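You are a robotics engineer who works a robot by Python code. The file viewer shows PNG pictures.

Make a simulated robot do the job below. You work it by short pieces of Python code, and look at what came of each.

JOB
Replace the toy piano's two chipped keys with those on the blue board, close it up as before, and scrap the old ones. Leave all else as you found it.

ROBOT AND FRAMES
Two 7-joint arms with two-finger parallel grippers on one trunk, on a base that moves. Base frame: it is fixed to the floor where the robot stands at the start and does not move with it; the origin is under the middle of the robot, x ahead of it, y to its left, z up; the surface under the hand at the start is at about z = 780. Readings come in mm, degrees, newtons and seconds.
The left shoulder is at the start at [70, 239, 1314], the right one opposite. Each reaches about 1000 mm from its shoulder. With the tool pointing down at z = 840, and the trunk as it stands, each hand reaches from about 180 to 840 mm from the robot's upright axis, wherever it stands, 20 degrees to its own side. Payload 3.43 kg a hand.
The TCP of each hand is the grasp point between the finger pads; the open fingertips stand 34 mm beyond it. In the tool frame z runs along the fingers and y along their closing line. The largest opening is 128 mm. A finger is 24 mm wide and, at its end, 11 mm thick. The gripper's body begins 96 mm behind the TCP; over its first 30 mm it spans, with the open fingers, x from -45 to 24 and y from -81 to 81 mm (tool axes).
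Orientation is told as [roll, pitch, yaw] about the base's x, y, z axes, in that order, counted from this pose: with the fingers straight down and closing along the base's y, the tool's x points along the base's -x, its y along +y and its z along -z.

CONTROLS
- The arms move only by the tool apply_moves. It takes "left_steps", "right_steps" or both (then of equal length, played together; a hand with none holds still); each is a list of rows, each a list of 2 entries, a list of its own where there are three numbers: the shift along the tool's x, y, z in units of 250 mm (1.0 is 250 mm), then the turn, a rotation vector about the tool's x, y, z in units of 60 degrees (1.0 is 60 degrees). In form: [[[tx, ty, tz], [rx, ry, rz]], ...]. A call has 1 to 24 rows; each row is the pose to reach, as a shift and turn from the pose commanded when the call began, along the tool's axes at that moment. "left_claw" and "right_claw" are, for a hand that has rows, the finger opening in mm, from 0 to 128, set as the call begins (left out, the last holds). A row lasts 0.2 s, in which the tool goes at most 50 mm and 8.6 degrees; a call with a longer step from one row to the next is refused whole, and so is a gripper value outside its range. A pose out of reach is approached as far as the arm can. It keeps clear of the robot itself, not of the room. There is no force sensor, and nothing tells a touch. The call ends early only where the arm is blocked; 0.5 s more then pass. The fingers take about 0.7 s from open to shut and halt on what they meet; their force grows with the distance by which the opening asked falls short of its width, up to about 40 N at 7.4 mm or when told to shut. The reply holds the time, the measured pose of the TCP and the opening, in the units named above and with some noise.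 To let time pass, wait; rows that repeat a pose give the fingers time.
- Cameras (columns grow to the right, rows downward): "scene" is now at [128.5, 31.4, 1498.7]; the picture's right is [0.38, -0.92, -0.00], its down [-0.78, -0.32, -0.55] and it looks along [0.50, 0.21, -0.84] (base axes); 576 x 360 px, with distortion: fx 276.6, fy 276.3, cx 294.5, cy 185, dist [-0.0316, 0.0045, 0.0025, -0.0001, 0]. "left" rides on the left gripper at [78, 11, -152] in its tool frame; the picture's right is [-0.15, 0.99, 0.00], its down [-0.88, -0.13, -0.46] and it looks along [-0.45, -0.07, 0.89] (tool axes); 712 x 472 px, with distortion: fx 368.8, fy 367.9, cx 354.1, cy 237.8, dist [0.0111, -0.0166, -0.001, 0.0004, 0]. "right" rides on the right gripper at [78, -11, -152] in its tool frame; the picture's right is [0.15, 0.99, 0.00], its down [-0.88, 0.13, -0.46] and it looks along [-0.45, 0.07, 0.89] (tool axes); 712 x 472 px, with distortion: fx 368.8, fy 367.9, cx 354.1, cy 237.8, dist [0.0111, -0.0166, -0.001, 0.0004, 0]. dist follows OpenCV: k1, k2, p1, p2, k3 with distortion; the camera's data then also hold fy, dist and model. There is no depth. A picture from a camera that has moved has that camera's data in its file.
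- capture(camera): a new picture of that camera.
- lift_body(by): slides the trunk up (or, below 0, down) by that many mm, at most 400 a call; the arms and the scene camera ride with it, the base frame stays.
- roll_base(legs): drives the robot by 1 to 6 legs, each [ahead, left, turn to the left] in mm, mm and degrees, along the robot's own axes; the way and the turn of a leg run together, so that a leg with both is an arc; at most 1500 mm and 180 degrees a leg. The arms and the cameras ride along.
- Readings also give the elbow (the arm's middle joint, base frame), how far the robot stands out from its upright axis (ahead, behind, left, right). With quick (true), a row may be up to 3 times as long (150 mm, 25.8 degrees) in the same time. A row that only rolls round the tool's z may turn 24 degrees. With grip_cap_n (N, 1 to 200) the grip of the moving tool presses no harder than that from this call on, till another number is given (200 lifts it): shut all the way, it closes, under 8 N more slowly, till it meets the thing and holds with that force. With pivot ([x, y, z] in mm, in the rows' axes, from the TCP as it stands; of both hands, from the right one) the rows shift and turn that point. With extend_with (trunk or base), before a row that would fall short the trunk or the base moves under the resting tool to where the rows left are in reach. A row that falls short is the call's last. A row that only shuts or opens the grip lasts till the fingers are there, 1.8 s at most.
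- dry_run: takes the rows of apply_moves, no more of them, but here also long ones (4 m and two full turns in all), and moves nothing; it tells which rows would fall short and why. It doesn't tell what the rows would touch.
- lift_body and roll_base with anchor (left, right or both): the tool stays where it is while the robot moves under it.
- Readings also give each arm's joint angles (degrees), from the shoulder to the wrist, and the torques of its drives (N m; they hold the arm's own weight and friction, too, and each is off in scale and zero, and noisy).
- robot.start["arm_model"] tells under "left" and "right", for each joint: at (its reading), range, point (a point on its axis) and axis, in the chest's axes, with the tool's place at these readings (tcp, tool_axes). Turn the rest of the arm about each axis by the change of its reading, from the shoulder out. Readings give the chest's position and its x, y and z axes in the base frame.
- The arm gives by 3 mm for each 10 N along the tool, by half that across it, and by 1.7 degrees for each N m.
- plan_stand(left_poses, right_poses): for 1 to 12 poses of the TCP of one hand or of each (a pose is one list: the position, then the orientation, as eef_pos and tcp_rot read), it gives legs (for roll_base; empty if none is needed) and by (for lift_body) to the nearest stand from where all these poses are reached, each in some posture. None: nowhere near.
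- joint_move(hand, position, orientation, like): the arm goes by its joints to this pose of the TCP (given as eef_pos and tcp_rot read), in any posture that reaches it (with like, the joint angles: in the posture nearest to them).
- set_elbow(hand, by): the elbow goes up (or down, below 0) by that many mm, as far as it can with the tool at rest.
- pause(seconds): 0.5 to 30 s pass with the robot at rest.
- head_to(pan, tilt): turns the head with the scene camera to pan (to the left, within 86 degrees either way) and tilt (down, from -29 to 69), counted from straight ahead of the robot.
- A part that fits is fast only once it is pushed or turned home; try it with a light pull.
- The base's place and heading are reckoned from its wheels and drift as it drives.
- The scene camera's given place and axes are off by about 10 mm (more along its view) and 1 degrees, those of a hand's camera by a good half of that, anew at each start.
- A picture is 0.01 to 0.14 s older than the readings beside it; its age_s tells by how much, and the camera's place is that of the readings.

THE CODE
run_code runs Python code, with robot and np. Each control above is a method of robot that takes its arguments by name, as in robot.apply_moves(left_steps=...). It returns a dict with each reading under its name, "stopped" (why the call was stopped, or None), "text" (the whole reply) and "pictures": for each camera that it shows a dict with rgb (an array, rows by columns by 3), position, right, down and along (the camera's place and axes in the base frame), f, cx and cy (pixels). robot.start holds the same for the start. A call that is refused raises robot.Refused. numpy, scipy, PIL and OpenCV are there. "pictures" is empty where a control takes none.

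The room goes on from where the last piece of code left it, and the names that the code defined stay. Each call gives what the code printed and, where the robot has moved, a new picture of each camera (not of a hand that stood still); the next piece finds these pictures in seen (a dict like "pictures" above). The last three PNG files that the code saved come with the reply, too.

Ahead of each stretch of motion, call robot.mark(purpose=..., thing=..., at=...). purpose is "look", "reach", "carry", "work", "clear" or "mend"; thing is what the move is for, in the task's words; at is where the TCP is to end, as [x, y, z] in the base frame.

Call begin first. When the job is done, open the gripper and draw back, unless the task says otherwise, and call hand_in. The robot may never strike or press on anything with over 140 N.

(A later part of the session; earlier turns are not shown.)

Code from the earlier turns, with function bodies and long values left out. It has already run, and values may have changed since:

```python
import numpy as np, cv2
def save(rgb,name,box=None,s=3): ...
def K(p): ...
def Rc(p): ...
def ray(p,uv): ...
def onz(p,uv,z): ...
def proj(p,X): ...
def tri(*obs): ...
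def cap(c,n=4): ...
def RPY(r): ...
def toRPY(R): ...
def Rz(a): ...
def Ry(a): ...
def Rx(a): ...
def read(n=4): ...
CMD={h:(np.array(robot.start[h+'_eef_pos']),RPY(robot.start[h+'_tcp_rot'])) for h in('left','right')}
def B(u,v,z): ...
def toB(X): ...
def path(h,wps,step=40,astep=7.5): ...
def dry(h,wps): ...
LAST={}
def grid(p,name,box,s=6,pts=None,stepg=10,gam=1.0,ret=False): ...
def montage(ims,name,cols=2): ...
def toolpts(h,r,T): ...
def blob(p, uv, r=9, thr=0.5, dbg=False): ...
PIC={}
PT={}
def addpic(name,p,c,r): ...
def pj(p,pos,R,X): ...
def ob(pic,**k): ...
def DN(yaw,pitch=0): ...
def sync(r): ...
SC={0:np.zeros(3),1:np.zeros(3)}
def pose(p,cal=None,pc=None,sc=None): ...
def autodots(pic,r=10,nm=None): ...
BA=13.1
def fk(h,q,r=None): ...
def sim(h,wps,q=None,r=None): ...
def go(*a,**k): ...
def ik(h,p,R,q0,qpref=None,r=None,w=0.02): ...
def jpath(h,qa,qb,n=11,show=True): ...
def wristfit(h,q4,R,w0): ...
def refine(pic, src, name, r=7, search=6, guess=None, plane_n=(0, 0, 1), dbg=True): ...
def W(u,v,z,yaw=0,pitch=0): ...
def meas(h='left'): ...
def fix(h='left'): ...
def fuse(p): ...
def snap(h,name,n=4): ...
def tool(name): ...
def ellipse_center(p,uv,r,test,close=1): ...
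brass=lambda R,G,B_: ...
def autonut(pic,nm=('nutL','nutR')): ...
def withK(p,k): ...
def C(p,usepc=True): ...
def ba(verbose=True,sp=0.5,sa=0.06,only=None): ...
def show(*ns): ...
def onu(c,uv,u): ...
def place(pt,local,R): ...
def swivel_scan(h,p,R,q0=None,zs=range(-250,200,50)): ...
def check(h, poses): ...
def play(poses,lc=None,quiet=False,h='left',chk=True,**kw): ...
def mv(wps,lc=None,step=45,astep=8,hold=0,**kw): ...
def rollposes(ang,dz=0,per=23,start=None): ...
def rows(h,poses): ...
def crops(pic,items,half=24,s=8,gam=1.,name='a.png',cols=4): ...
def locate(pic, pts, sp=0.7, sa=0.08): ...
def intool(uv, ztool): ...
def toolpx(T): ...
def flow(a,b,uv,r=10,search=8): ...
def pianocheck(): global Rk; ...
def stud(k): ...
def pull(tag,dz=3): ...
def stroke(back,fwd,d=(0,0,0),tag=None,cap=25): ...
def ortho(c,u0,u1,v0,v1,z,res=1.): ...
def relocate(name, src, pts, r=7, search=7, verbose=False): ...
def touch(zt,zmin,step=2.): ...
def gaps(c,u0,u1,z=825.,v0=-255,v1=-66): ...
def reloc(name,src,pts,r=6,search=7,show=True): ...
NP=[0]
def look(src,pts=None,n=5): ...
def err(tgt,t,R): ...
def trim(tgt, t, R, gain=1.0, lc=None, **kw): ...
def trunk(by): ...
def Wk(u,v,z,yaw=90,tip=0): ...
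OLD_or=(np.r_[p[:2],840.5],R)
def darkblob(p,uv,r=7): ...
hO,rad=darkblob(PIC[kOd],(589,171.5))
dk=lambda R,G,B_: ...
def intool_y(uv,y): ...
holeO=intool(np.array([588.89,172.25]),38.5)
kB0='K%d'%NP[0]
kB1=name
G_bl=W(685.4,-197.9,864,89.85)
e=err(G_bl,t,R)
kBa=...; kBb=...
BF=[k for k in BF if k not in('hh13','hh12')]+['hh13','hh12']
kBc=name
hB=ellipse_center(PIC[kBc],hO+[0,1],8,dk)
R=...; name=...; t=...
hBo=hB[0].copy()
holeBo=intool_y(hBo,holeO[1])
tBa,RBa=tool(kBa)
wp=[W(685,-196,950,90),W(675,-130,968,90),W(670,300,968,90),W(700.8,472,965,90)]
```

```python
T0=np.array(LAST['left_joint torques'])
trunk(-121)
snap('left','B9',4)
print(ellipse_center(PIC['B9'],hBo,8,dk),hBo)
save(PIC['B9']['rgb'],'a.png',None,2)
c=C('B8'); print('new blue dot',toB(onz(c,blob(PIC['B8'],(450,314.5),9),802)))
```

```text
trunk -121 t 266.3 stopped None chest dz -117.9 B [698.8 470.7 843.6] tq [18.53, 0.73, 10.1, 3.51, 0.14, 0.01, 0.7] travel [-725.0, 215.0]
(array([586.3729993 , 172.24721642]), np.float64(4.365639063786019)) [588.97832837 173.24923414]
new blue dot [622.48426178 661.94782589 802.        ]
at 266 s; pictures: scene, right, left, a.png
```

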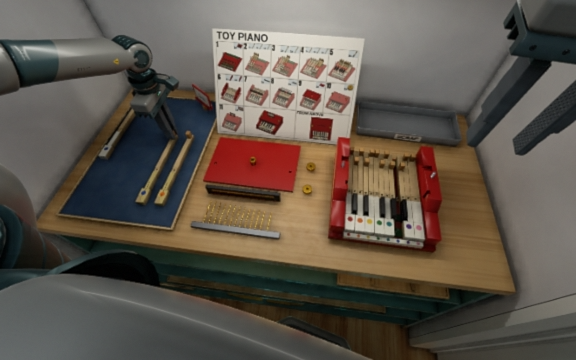

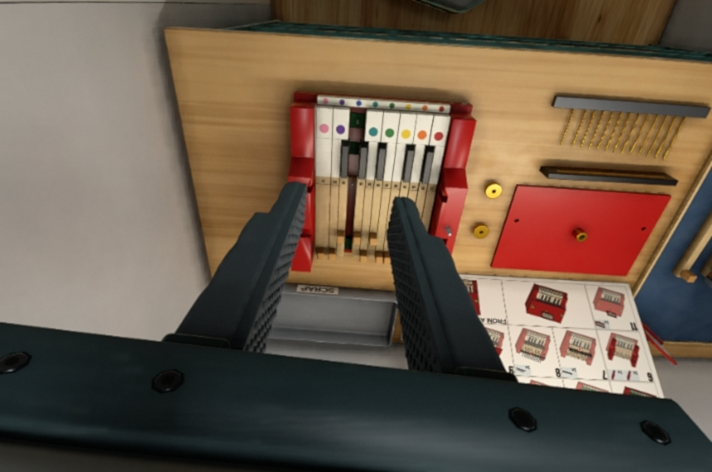

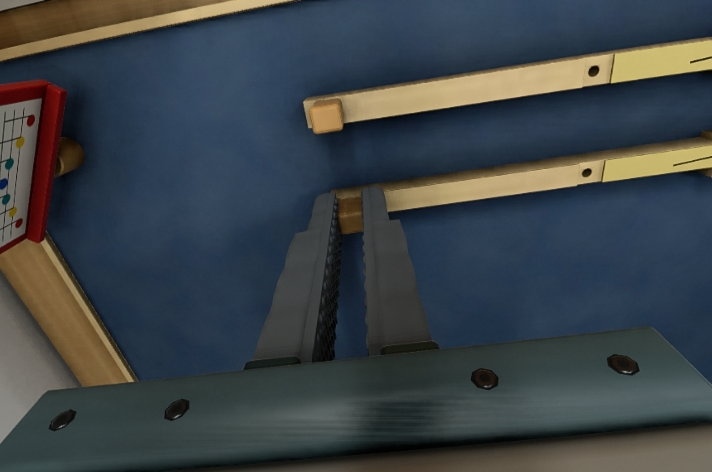

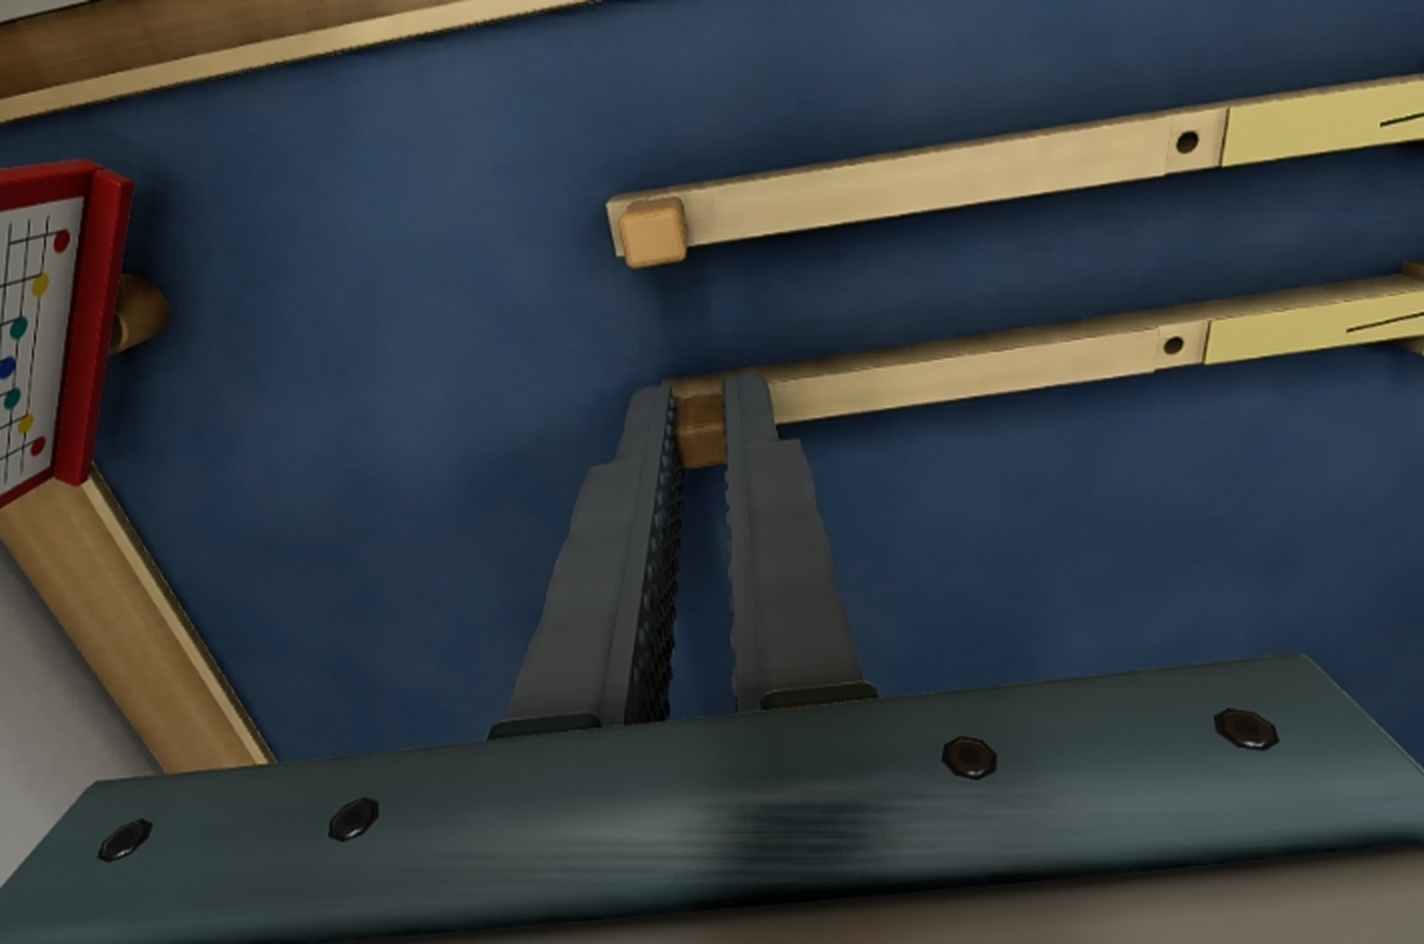

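```python
p,Rr=CMD['left']
play([(p-[0,0,2.8],Rr)],quiet=True)
OLD_bl=meas()
play([CMD['left']],lc=26)
snap('left','B10',3)
robot.mark(purpose="reach",thing="new blue key",at=[float(x) for x in B(832,656,841)])
wp=[W(700.8,472,880,90),W(740,470,935,90),W(825,456,940,90)]
sim('left',wp)
# clearance of the fingers over the music stand in its holder
for k in('B8',):
    print([toB(onz(C(k),np.array(uv,float),z)).round() for uv,z in(((122,70),862),((98,190),862),((122,70),870),((98,190),870))])
print(LAST['chest position'],toB(np.array(LAST['chest position'])))
```

```text
t 267.8 B [698.4 470.9 838.7] rpy [0.1, 0.1, 103.0] err [-2.4 -1.1 -2.5] [-0.1  0.1 -0.1] gap 26.2 q [81.4, 71.2, -105.3, 83.2, -90.1, 66.3, -64.6] elb [ 404.  573. 1212.] tq [18.84, 1.46, 10.63, 3.33, 0.33, -0.03, 0.6]
left elbow v extreme 576.0 worst swivel 579.0 miss 0.0 dist 716.0 q end [  88.   55. -101.   53.  -83.   80.  -79.]
[array([831., 384., 862.]), array([883., 457., 862.]), array([826., 384., 870.]), array([877., 455., 870.])]
[31.8, 14.8, 1246.0] [  34.32687511    7.20733274 1246.        ]
at 268 s; pictures: scene, left
```

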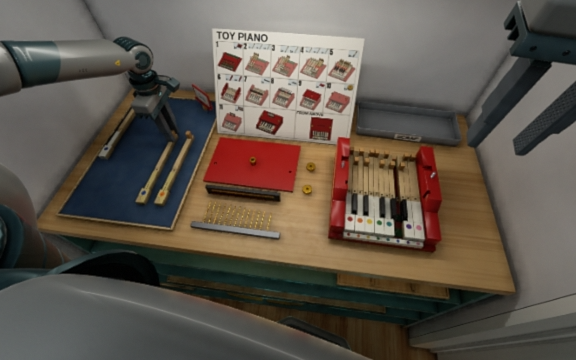

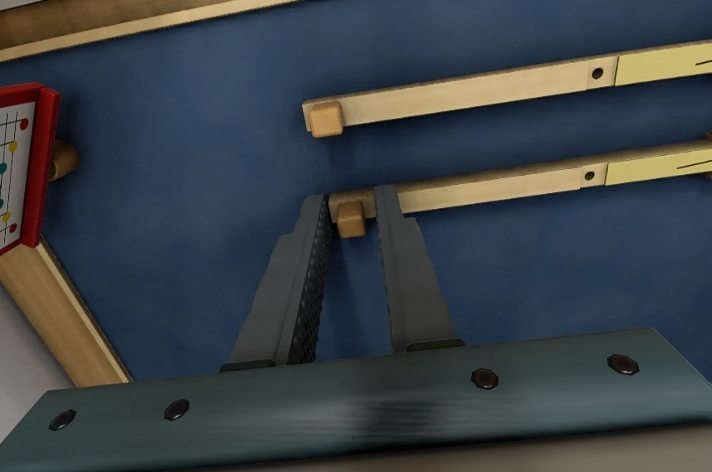

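```python
mv(wp,step=45)
snap('left','B11',3)
save(PIC['B11']['rgb'],'a.png',None,2)
# predicted elbow for the descent (same arm pose as after a shift of 200 along v)
for dv in(180,200):
    print(dv); sim('left',[W(832,656-dv,900,90),W(832,656-dv,841,90)])
print(toB(np.array(LAST['right_elbow'])),LAST['stands out'],{k:v for k,v in LAST.items() if 'base' in k})
```

```text
t 270.0 B [821.7 455.4 938.7] rpy [0.0, 0.3, 103.0] err [-3.3 -0.6 -1.3] [-0.3 -0.1 -0.1] gap 26.2 q [88.9, 56.4, -100.5, 56.2, -83.9, 79.9, -77.7] elb [ 490.  498. 1232.] tq [25.13, -1.83, 9.7, 2.78, 0.3, -0.05, 0.6]
180
left elbow v extreme 480.0 worst swivel 482.0 miss 0.0 dist 744.0 q end [  78.   49. -100.   39.  -80.   72.  -88.]
200
left elbow v extreme 479.0 worst swivel 481.0 miss 0.0 dist 737.0 q end [  78.   49. -100.   43.  -81.   72.  -85.]
[ 159.62578047 -372.06194405 1639.3       ] [738.0, 299.0, 673.0, 413.0] {}
at 270 s; pictures: scene, left, a.png
```

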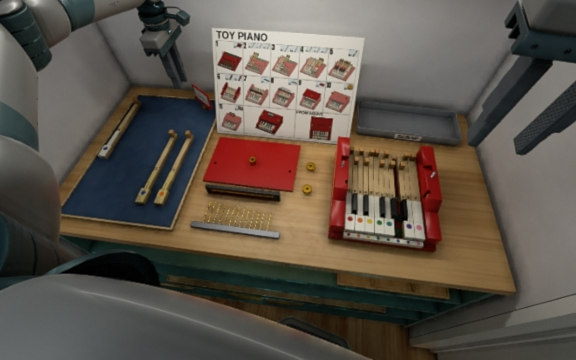

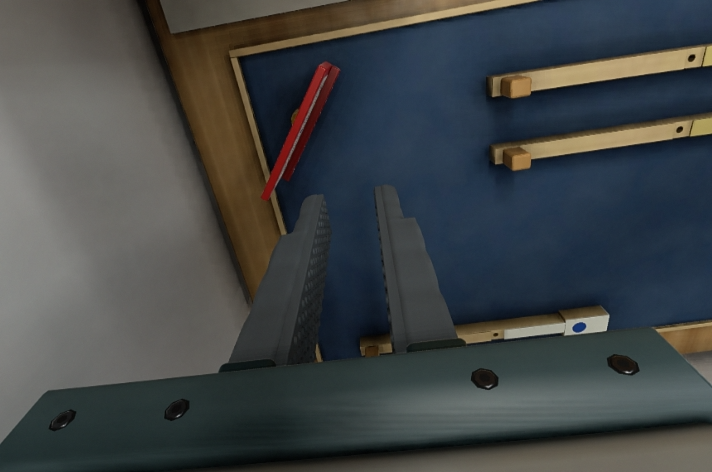

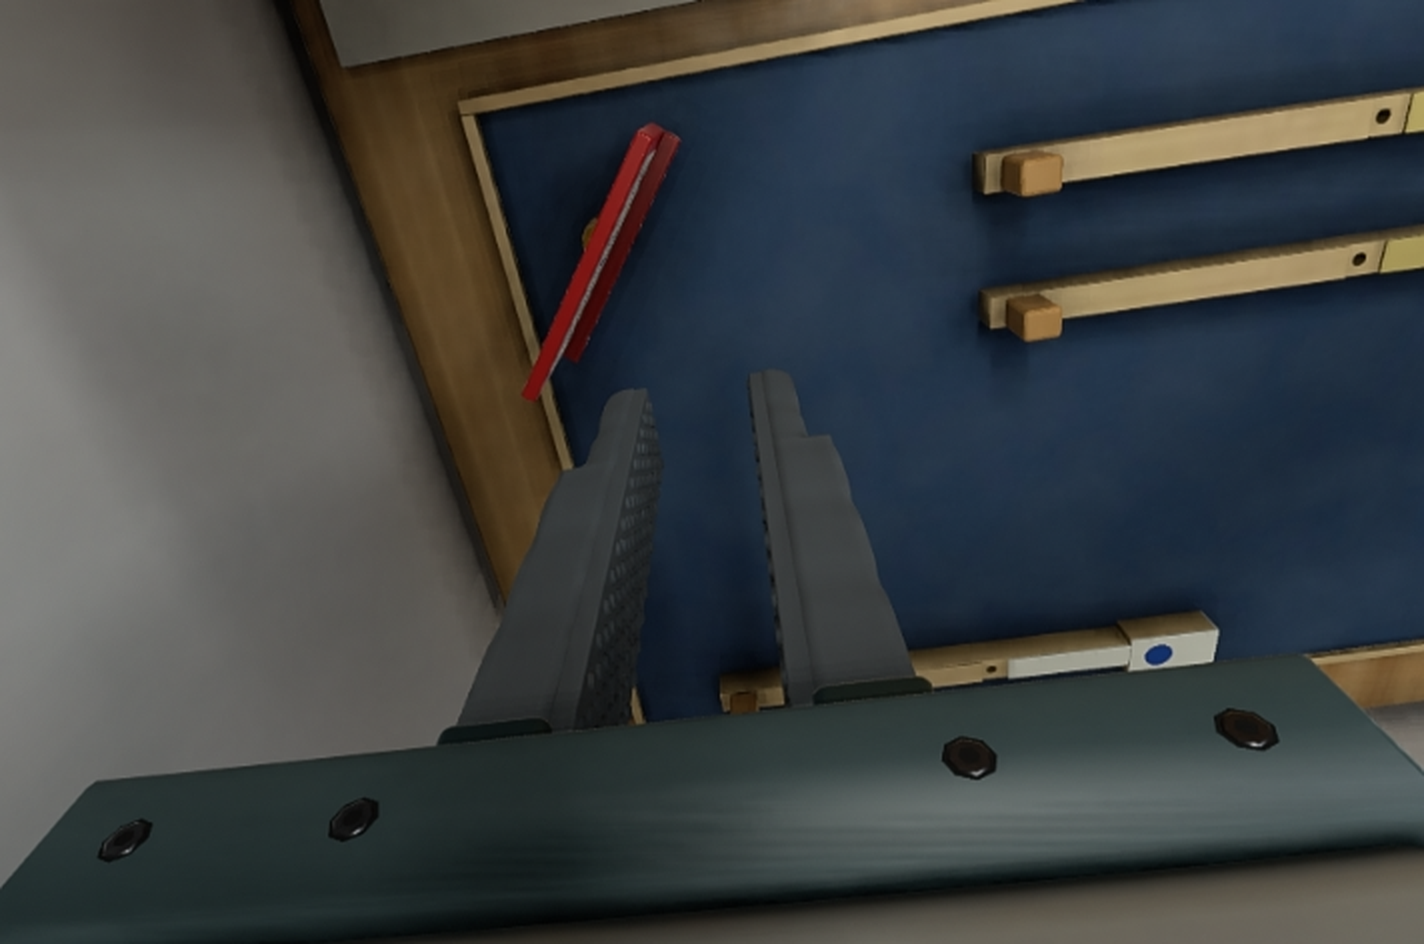

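```python
c=C('B11')
dot=toB(onz(c,blob(PIC['B11'],(579,326.5),9),802)); hole=toB(onz(c,np.array([495.3,334.6]),802)); print(dot,hole)
sim('left',[W(832,507,940,90)])
base0=dict(LAST)
r=robot.roll_base(legs=[[-34,146,0]]); sync(r); print(r['text'])
snap('left','B12',4)
save(PIC['B12']['rgb'],'a.png',None,2)
print(toB(np.array(LAST['left_elbow'])),toB(meas()[0]))
```

```text
[622.84662407 660.96867647 802.        ] [705.65562654 658.79878503 802.        ]
left elbow v extreme 484.0 worst swivel 486.0 miss 0.0 dist 739.0 q end [  87.   53. -100.   41.  -82.   81.  -89.]
t: 272.2
left_eef_pos: [662.0, 782.6, 939.8]
left_tcp_rot: [0.0, 0.2, 103.0]
left_finger_gap: 26.2
left_joint angles: [88.9, 56.4, -100.5, 56.1, -83.9, 80.0, -77.7]
left_joint torques: [24.39, -1.79, 9.7, 2.49, 0.37, -0.09, 0.58]
left_elbow: [327.5, 744.9, 1234.5]
right_eef_pos: [411.3, 50.2, 1216.1]
right_tcp_rot: [0.0, -5.7, 8.2]
right_finger_gap: 44.0
right_joint angles: [164.1, 16.0, -142.4, 128.6, 145.5, -47.6, 49.2]
right_joint torques: [12.35, -1.64, 2.41, -7.21, 0.1, 0.15, -0.04]
right_elbow: [200.9, -172.3, 1640.0]
trunk travel left (down, up): [-725.0, 215.0]
robot x, y, heading: [-8.4, 164.0, 0.0]
stands out: [738.0, 299.0, 672.0, 415.0]
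chest position: [-2.1, 166.0, 1243.6]
chest axes: [[1.0, 0.0012, -0.0034], [-0.0012, 1.0, -0.0009], [0.0034, 0.0009, 1.0]]
head pan, tilt: [22.4, 56.7]
[ 487.80968819  651.28639484 1234.5       ] [822.14940354 612.19042647 939.8       ]
at 272 s; pictures: scene, right, left, a.png
```

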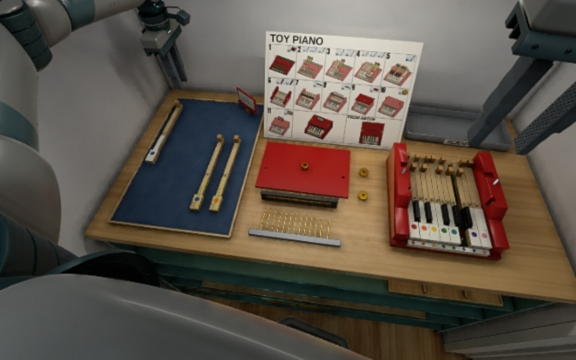

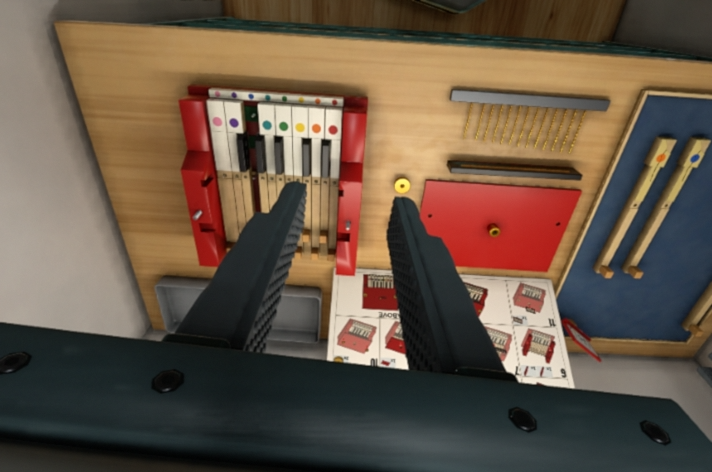

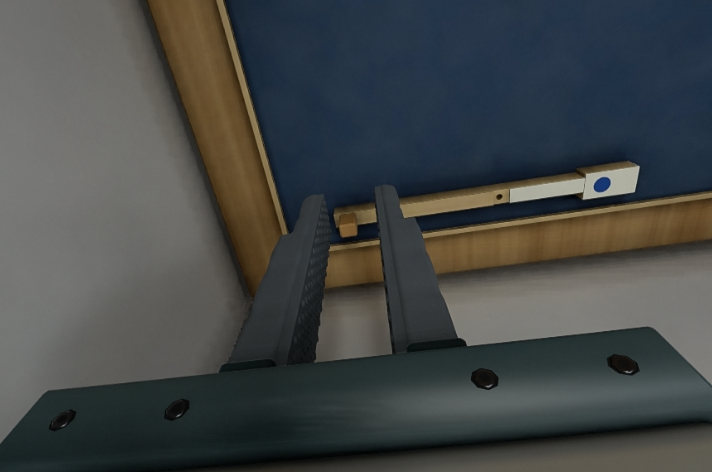

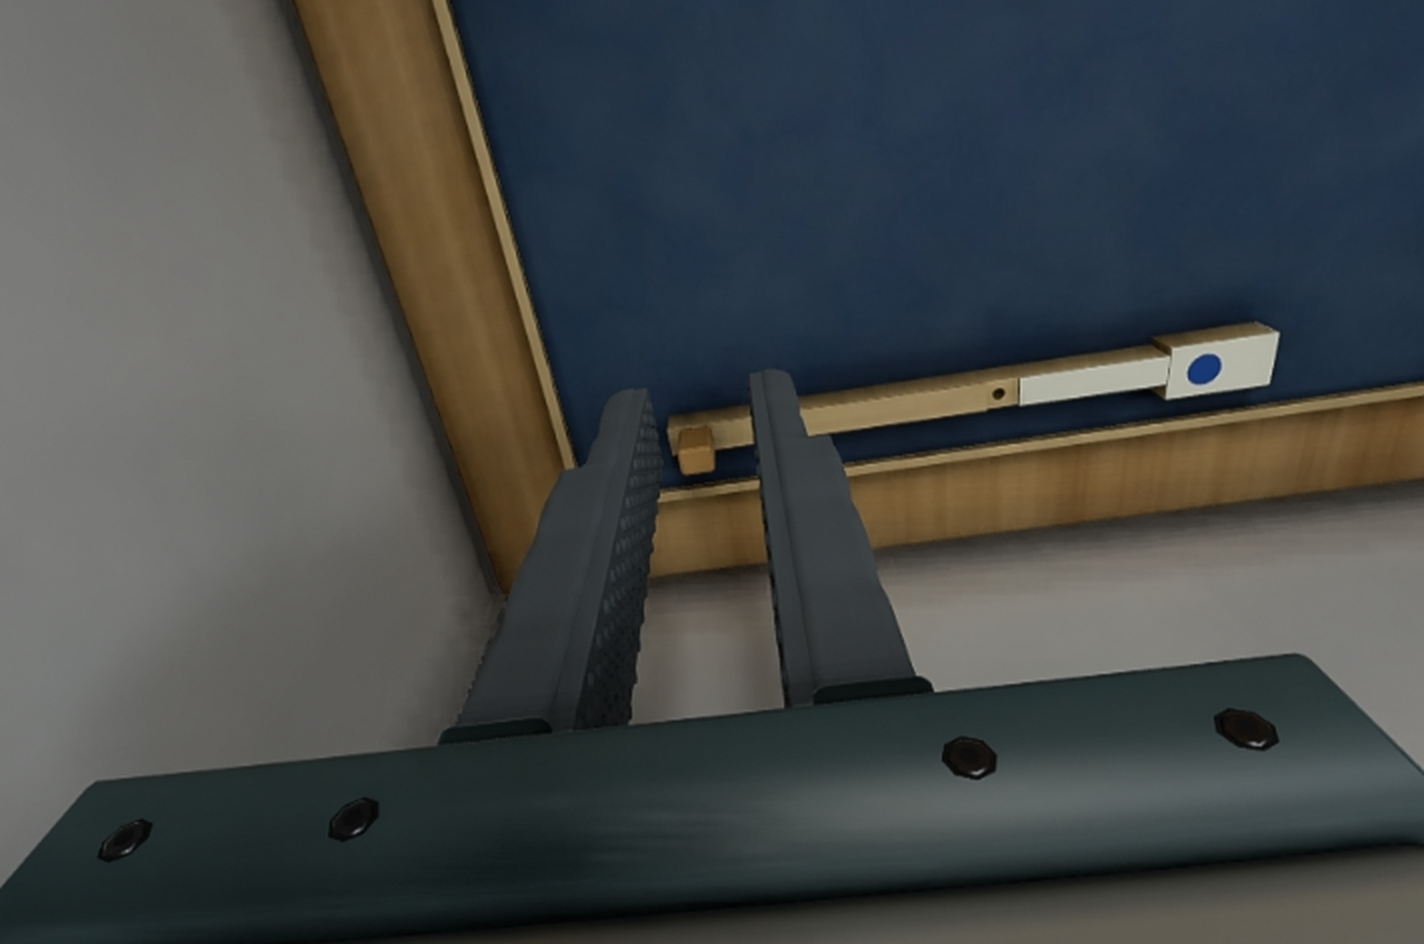

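```python
c=C('B12')
dot=toB(onz(c,blob(PIC['B12'],(601.5,184.5),12),802)); hp=ellipse_center(PIC['B12'],(499,196.5),6,dk)[0]; hole=toB(onz(c,hp,802)); print(dot,hole)
print('wall',[toB(onz(c,np.array(uv,float),778.5)).round() for uv in((255,297),(380,284),(450,273),(700,241))])
grid(PIC['B12'],'a.png',(325,195,385,250),14,None,5,0.7)
im=ortho(c,580,860,630,690,802,.2); save(np.rot90(im),'b.png',None,1)
```

```text
[622.94402468 663.88766579 802.        ] [706.14703826 662.04649142 802.        ]
wall [array([948., 749., 778.]), array([816., 752., 778.]), array([744., 749., 778.]), array([504., 749., 778.])]
at 272 s; pictures: a.png, b.png
```

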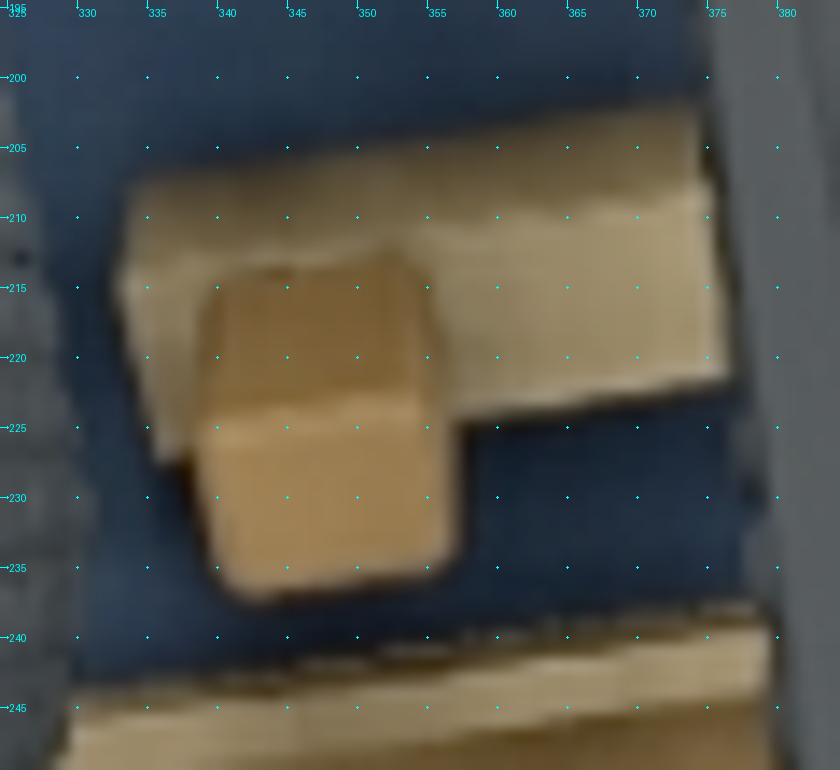

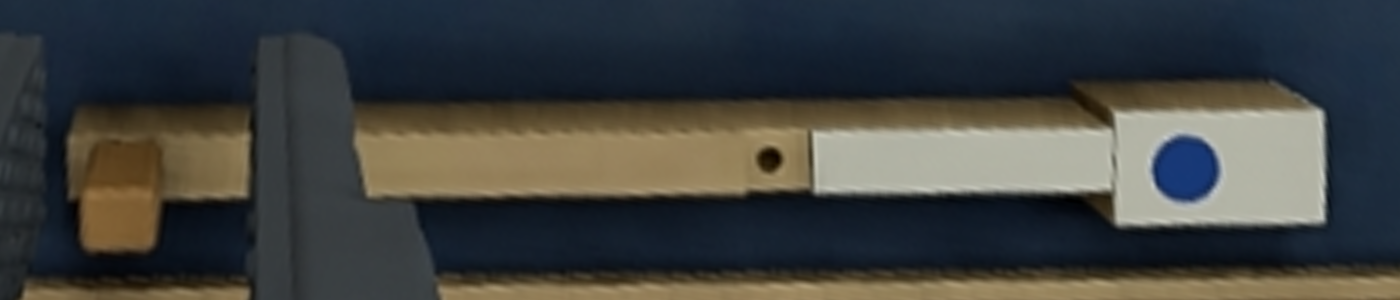

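```python
print(toB(onz(c,np.array([348,229.8]),827.5)))
G_nb=W(833.6,663.2,841,90.4)
wp=[W(835.6,663.6,932,90.4)]
sim('left',wp)
mv(wp,step=28,hold=1)
trunk(-55)
snap('left','B13',4)
c=C('B13')
hp=ellipse_center(PIC['B13'],proj(c,B(*hole)),8,dk)[0]; print(hp,toB(onz(c,hp,802)),toB(tool('B13')[0]),toRPY(Rz(-BA)@tool('B13')[1]))
save(PIC['B13']['rgb'],'a.png',None,2)
im=ortho(c,620,860,640,690,802,.2); save(np.rot90(im),'b.png',None,1)
```

```text
[833.68496671 661.60044197 827.5       ]
left elbow v extreme 638.0 worst swivel 640.0 miss 0.0 dist 744.0 q end [  86.   52. -100.   39.  -82.   80.  -91.]
t 273.6 B [834.2 663.6 933.5] rpy [-0.1, 0.2, 103.5] err [-1.4 -0.   1.5] [-0.2 -0.1  0. ] gap 26.2 q [86.7, 54.2, -99.2, 42.8, -82.4, 80.2, -88.4] elb [ 498.  640. 1224.] tq [26.59, -0.78, 7.94, 2.72, 0.16, 0.04, 0.73]
trunk -55 t 275.0 stopped None chest dz -52.7 B [833.5 663.7 877.9] tq [25.65, -1.67, 7.81, 2.46, 0.35, -0.04, 0.64] travel [-670.0, 270.0]
[553.87106208 153.4718265 ] [706.96060757 661.48892321 802.        ] [833.34495922 663.62354774 877.90174617] [-0.10362353  0.17327832 90.43468544]
at 275 s; pictures: scene, right, left, a.png, b.png
```

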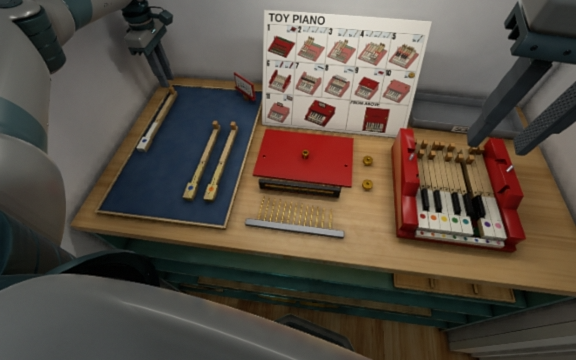

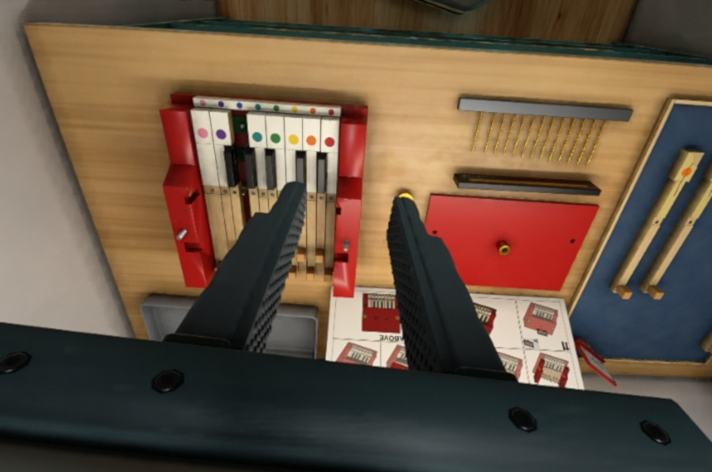

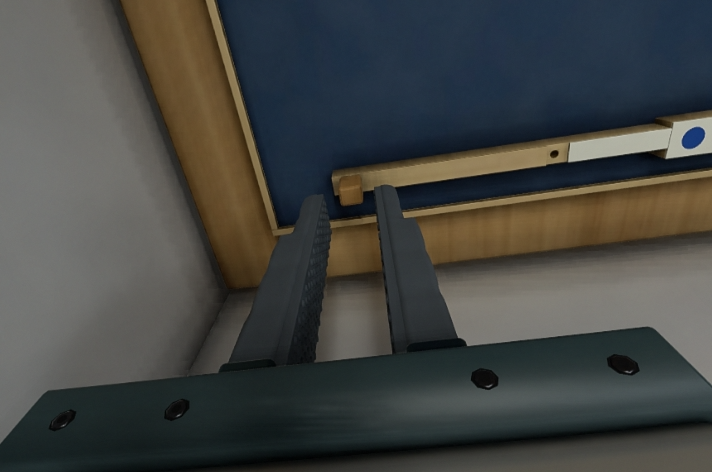

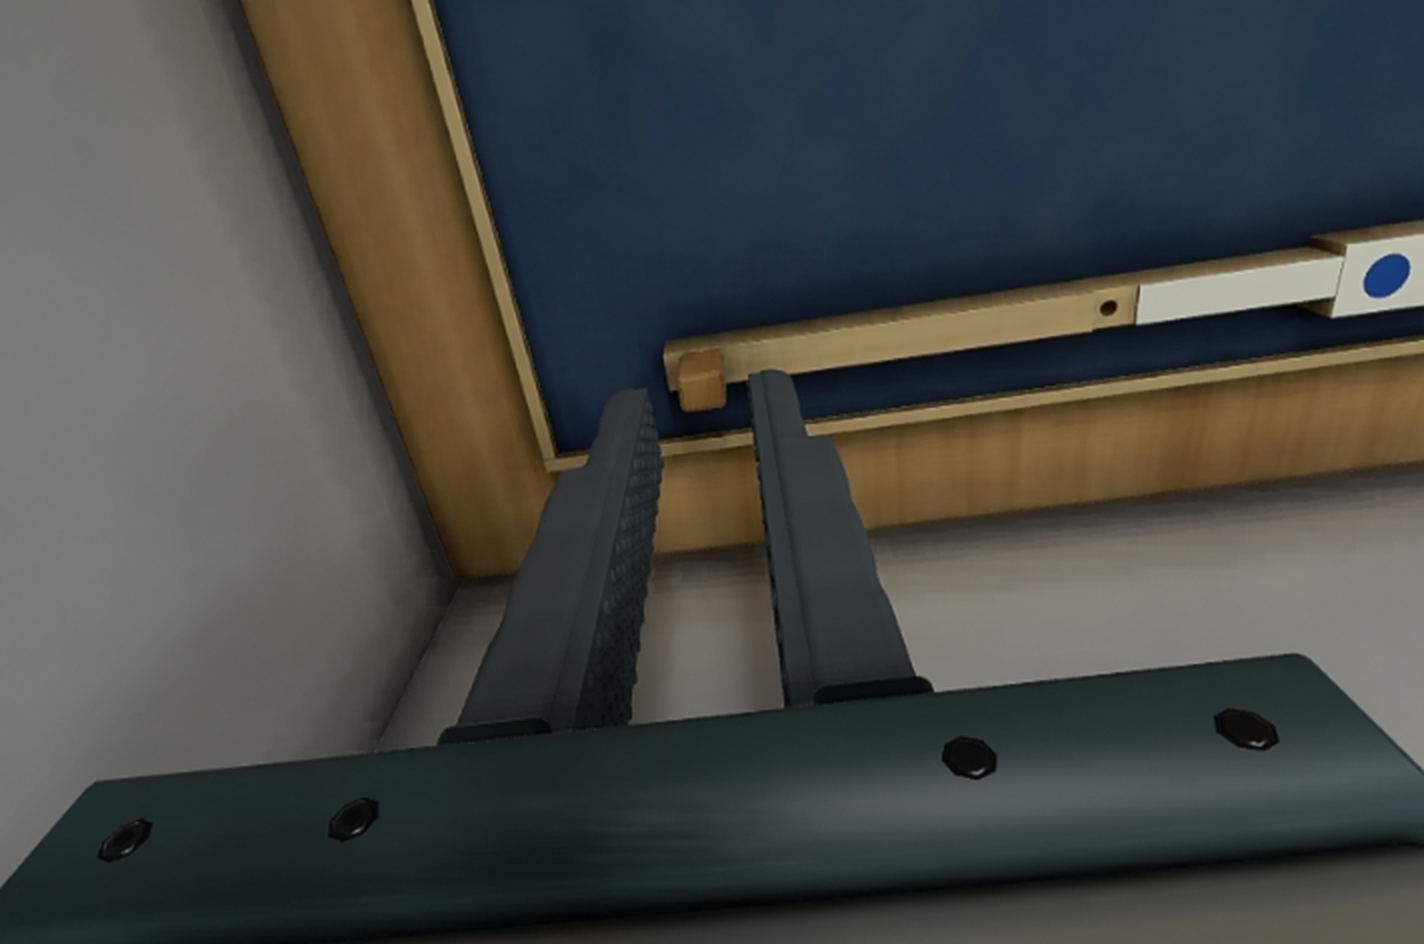

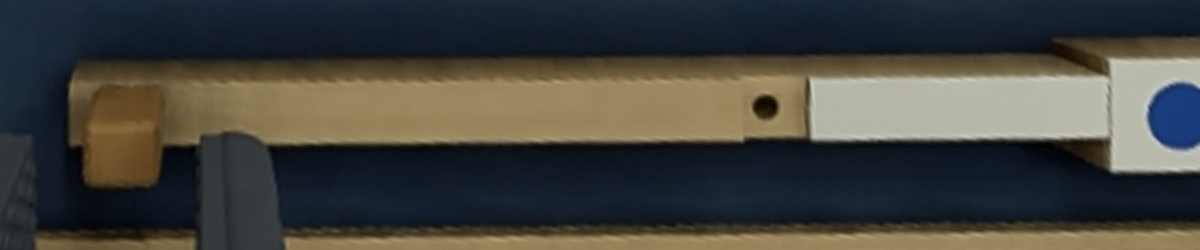

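```python
trunk(-37)
snap('left','B14',4)
hp=ellipse_center(PIC['B14'],hO,10,dk); print(hp,hO,hBo)
im=[grid(PIC[k],None,(315,165,385,250),8,None,10,0.7,True) for k in('B5','B14')]+[grid(PIC[k],None,(555,130,625,215),8,[hO],10,1,True) for k in('B5','B14')]
montage(im,'b.png',2)
```

```text
trunk -37 t 276.3 stopped None chest dz -39.0 B [833.2 664.9 841. ] tq [25.01, -1.36, 8.09, 2.19, 0.41, -0.01, 0.64] travel [-633.0, 307.0]
(array([586.42899121, 170.54039827]), np.float64(4.427854960602578)) [588.87071305 172.21812468] [588.97832837 173.24923414]
at 276 s; pictures: scene, right, left, b.png
```

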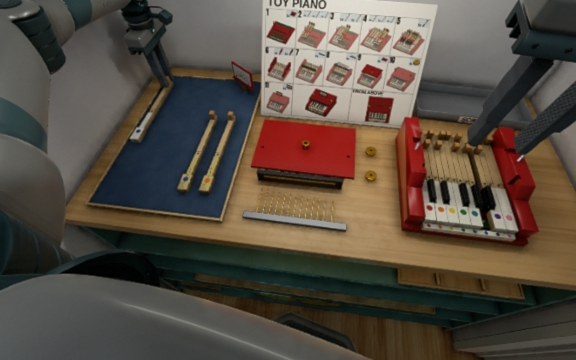

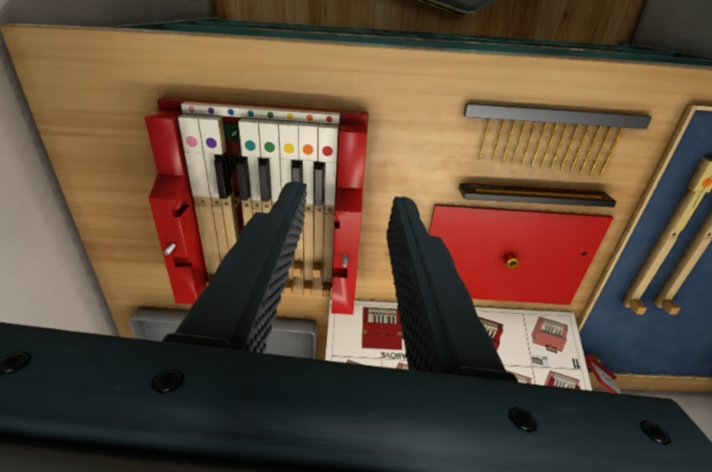

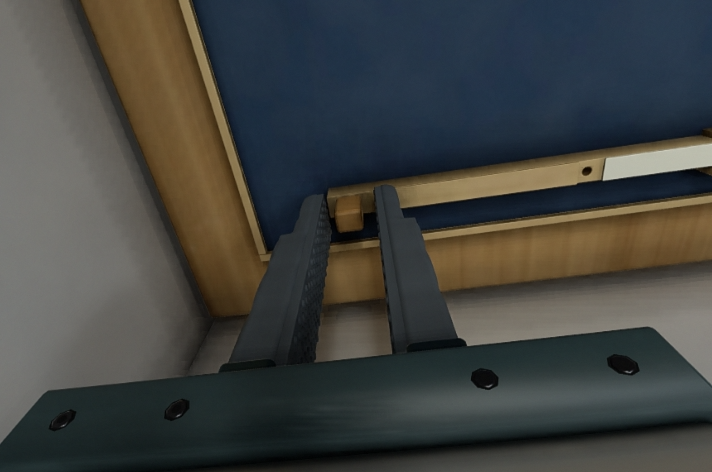

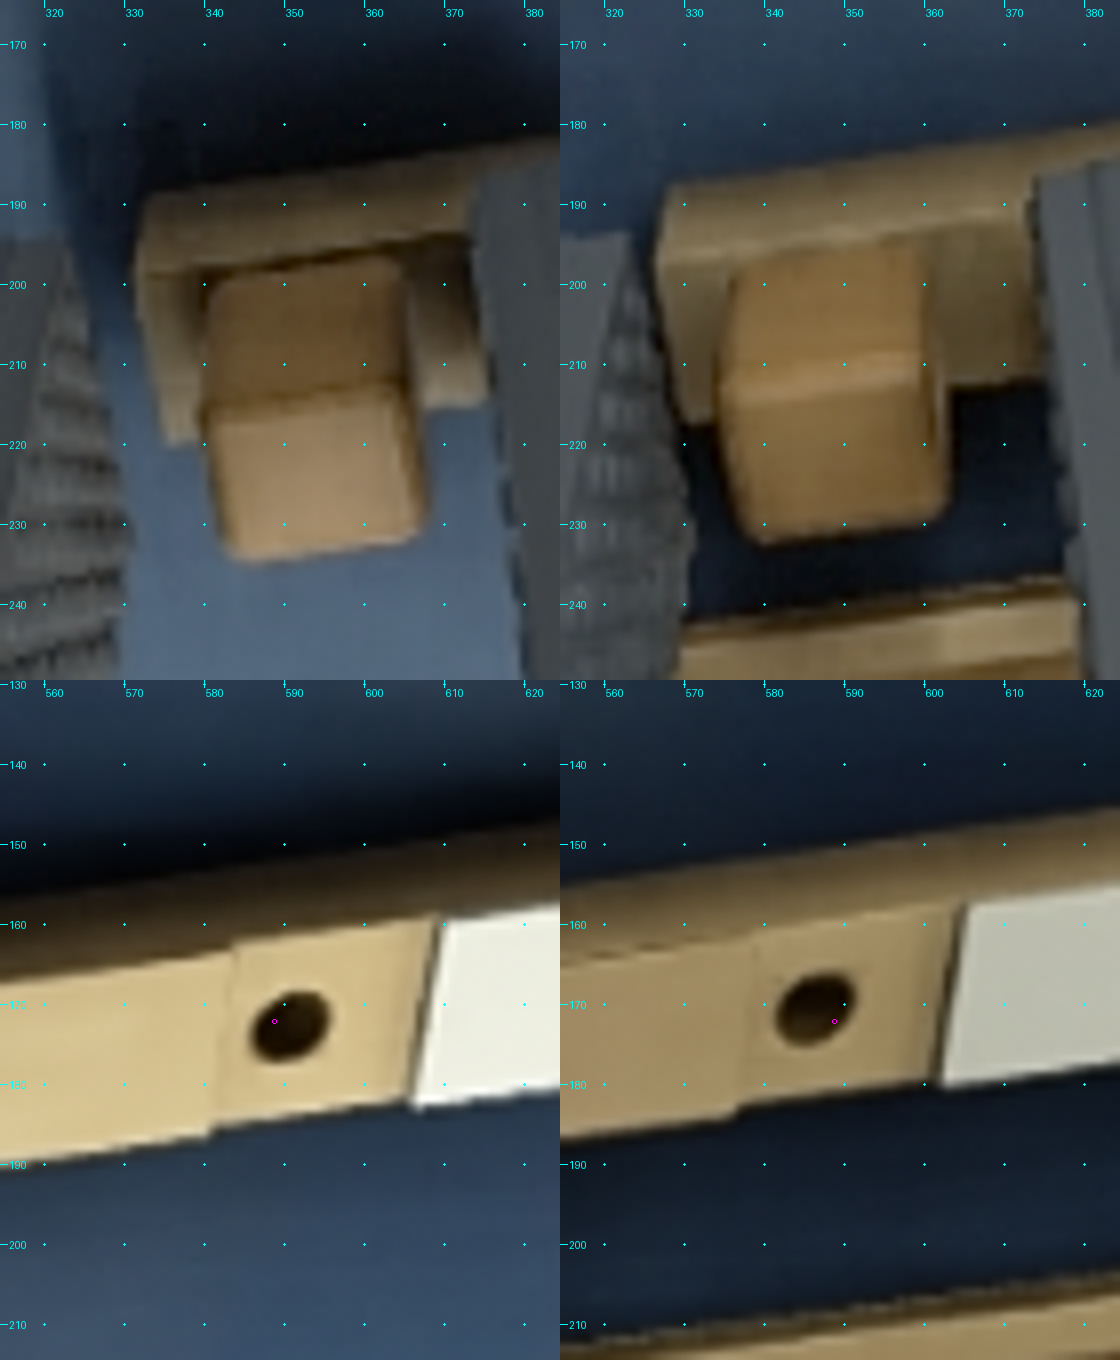

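```python
play([CMD['left']],lc=0,grip_cap_n=36)
snap('left','B15',4); print(ellipse_center(PIC['B15'],hO,10,dk))
robot.mark(purpose="carry",thing="new blue key",at=[float(x) for x in G_bl[0]])
trunk(205)
snap('left','B16',4); hp=ellipse_center(PIC['B16'],hO,10,dk); print(hp)
if np.abs(hp[0]-hO).max()<8:
    x,y,h=LAST['robot x, y, heading']; x0,y0,h0=base0['robot x, y, heading']; print(x,y,h,x0,y0,h0)
    r=robot.roll_base(legs=[[float((x0-x)*.97),float((y0-y)*.97),0]]); sync(r); print(r['text'])
    snap('left','B17',4); print(ellipse_center(PIC['B17'],hO,10,dk))
    print(toB(np.array(LAST['right_elbow'])),toB(meas()[0]))
```

```text
t 276.8 B [832.7 663.6 841.4] rpy [-0.1, 0.2, 103.5] err [-2.9  0.   1.4] [-0.2 -0.1  0. ] gap 13.3 q [86.9, 54.3, -99.5, 43.0, -82.2, 80.3, -88.3] elb [ 496.  639. 1133.] tq [26.54, -2.26, 7.5, 2.87, 0.26, 0.02, 0.67]
(array([589.52605475, 171.53070065]), np.float64(4.450263276593613))
trunk 205 t 280.0 stopped None chest dz 205.0 B [ 834.8  664.  1045.6] tq [26.56, -0.73, 8.39, 2.92, 0.24, 0.25, 0.73] travel [-838.0, 102.0]
(array([589.39042126, 171.46347375]), np.float64(4.453614799556362))
-8.4 164.0 0.0 28.8 13.0 0.1
t: 282.3
left_eef_pos: [699.1, 688.8, 1044.2]
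left_tcp_rot: [0.0, 0.2, 103.4]
left_finger_gap: 12.6
left_joint angles: [87.2, 54.3, -100.3, 43.0, -81.8, 80.2, -88.3]
left_joint torques: [26.77, -1.6, 8.17, 3.22, 0.3, 0.16, 0.74]
left_elbow: [373.6, 585.6, 1341.6]
right_eef_pos: [449.2, -95.9, 1329.1]
right_tcp_rot: [-0.2, -5.9, 8.0]
right_finger_gap: 44.0
right_joint angles: [164.2, 16.0, -142.3, 128.5, 145.5, -47.8, 49.2]
right_joint torques: [11.9, 0.02, 1.71, -6.76, -0.1, 0.07, -0.13]
right_elbow: [238.2, -318.0, 1753.3]
trunk travel left (down, up): [-836.0, 104.0]
robot x, y, heading: [30.0, 17.5, -0.1]
stands out: [738.0, 299.0, 719.0, 412.0]
chest position: [35.3, 20.9, 1356.5]
chest axes: [[1.0, 0.0001, -0.0033], [-0.0001, 1.0, -0.0026], [0.0033, 0.0026, 1.0]]
head pan, tilt: [22.4, 56.7]
(array([589.36063074, 171.42065581]), np.float64(4.454731413538946))
[ 159.92595964 -363.71269903 1753.3       ] [ 837.02401929  512.42271723 1044.2       ]
at 282 s; pictures: scene, right, left
```

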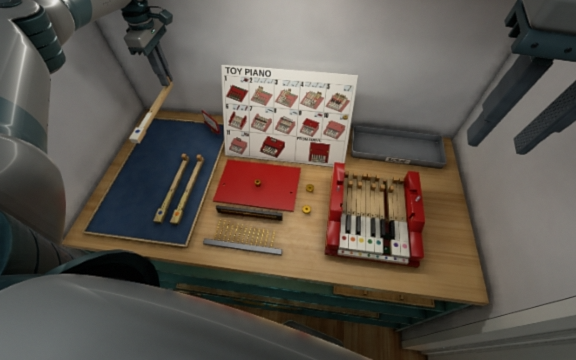

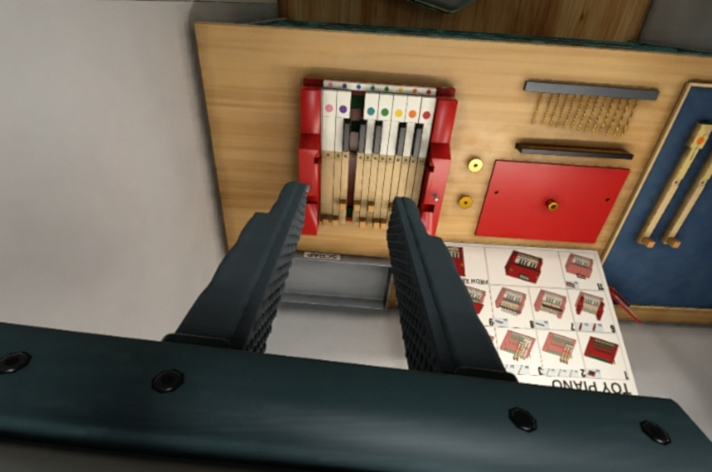

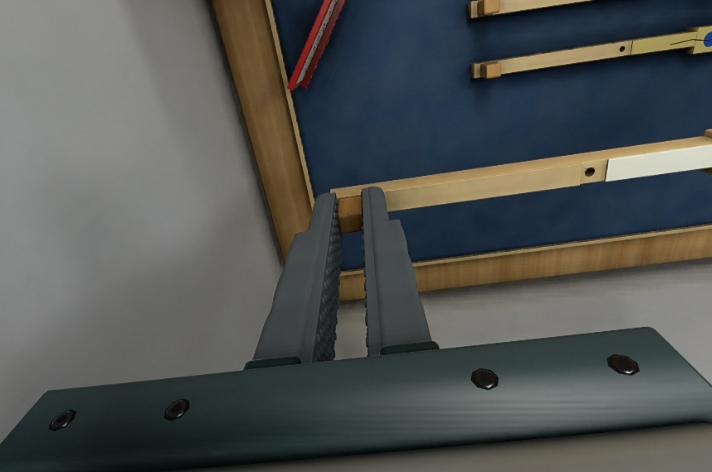

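```python
print(SC)
wp=[W(730,430,1015,90),W(675,250,985,90),W(675,-110,968,89.8),W(685.4,-197.9,935,89.7)]
sim('left',wp)
mv(wp,step=48,hold=1)
STAND=3; SC[3]=np.zeros(3)
snap('left','K30',5); NP[0]=30
grid(PIC['K30'],'a.png',(0,0,712,472),2,[proj(C('K30'),PT[k]) for k in BF+['pur','pink']],50)
```

```text
{0: array([ 1.4685258 , -0.07839829, -0.01666756]), 1: array([ 1.05864868,  0.78312072, -0.08853184]), 2: array([0., 0., 0.])}
left elbow v extreme 560.0 worst swivel 562.0 miss 0.0 dist 710.0 q end [  78.   -0. -101.   57.  -94.   74.  -18.]
t 287.2 B [ 683.4 -202.3  934.6] rpy [0.0, -0.3, 103.0] err [-2.  -4.4 -0.4] [0.3 0.1 0.2] gap 12.6 q [78.5, 0.0, -100.5, 58.9, -95.0, 75.3, -16.3] elb [ 557.  104. 1265.] tq [30.56, -4.08, 9.89, 4.57, 0.35, 0.02, 0.63]
at 287 s; pictures: scene, right, left, a.png
```

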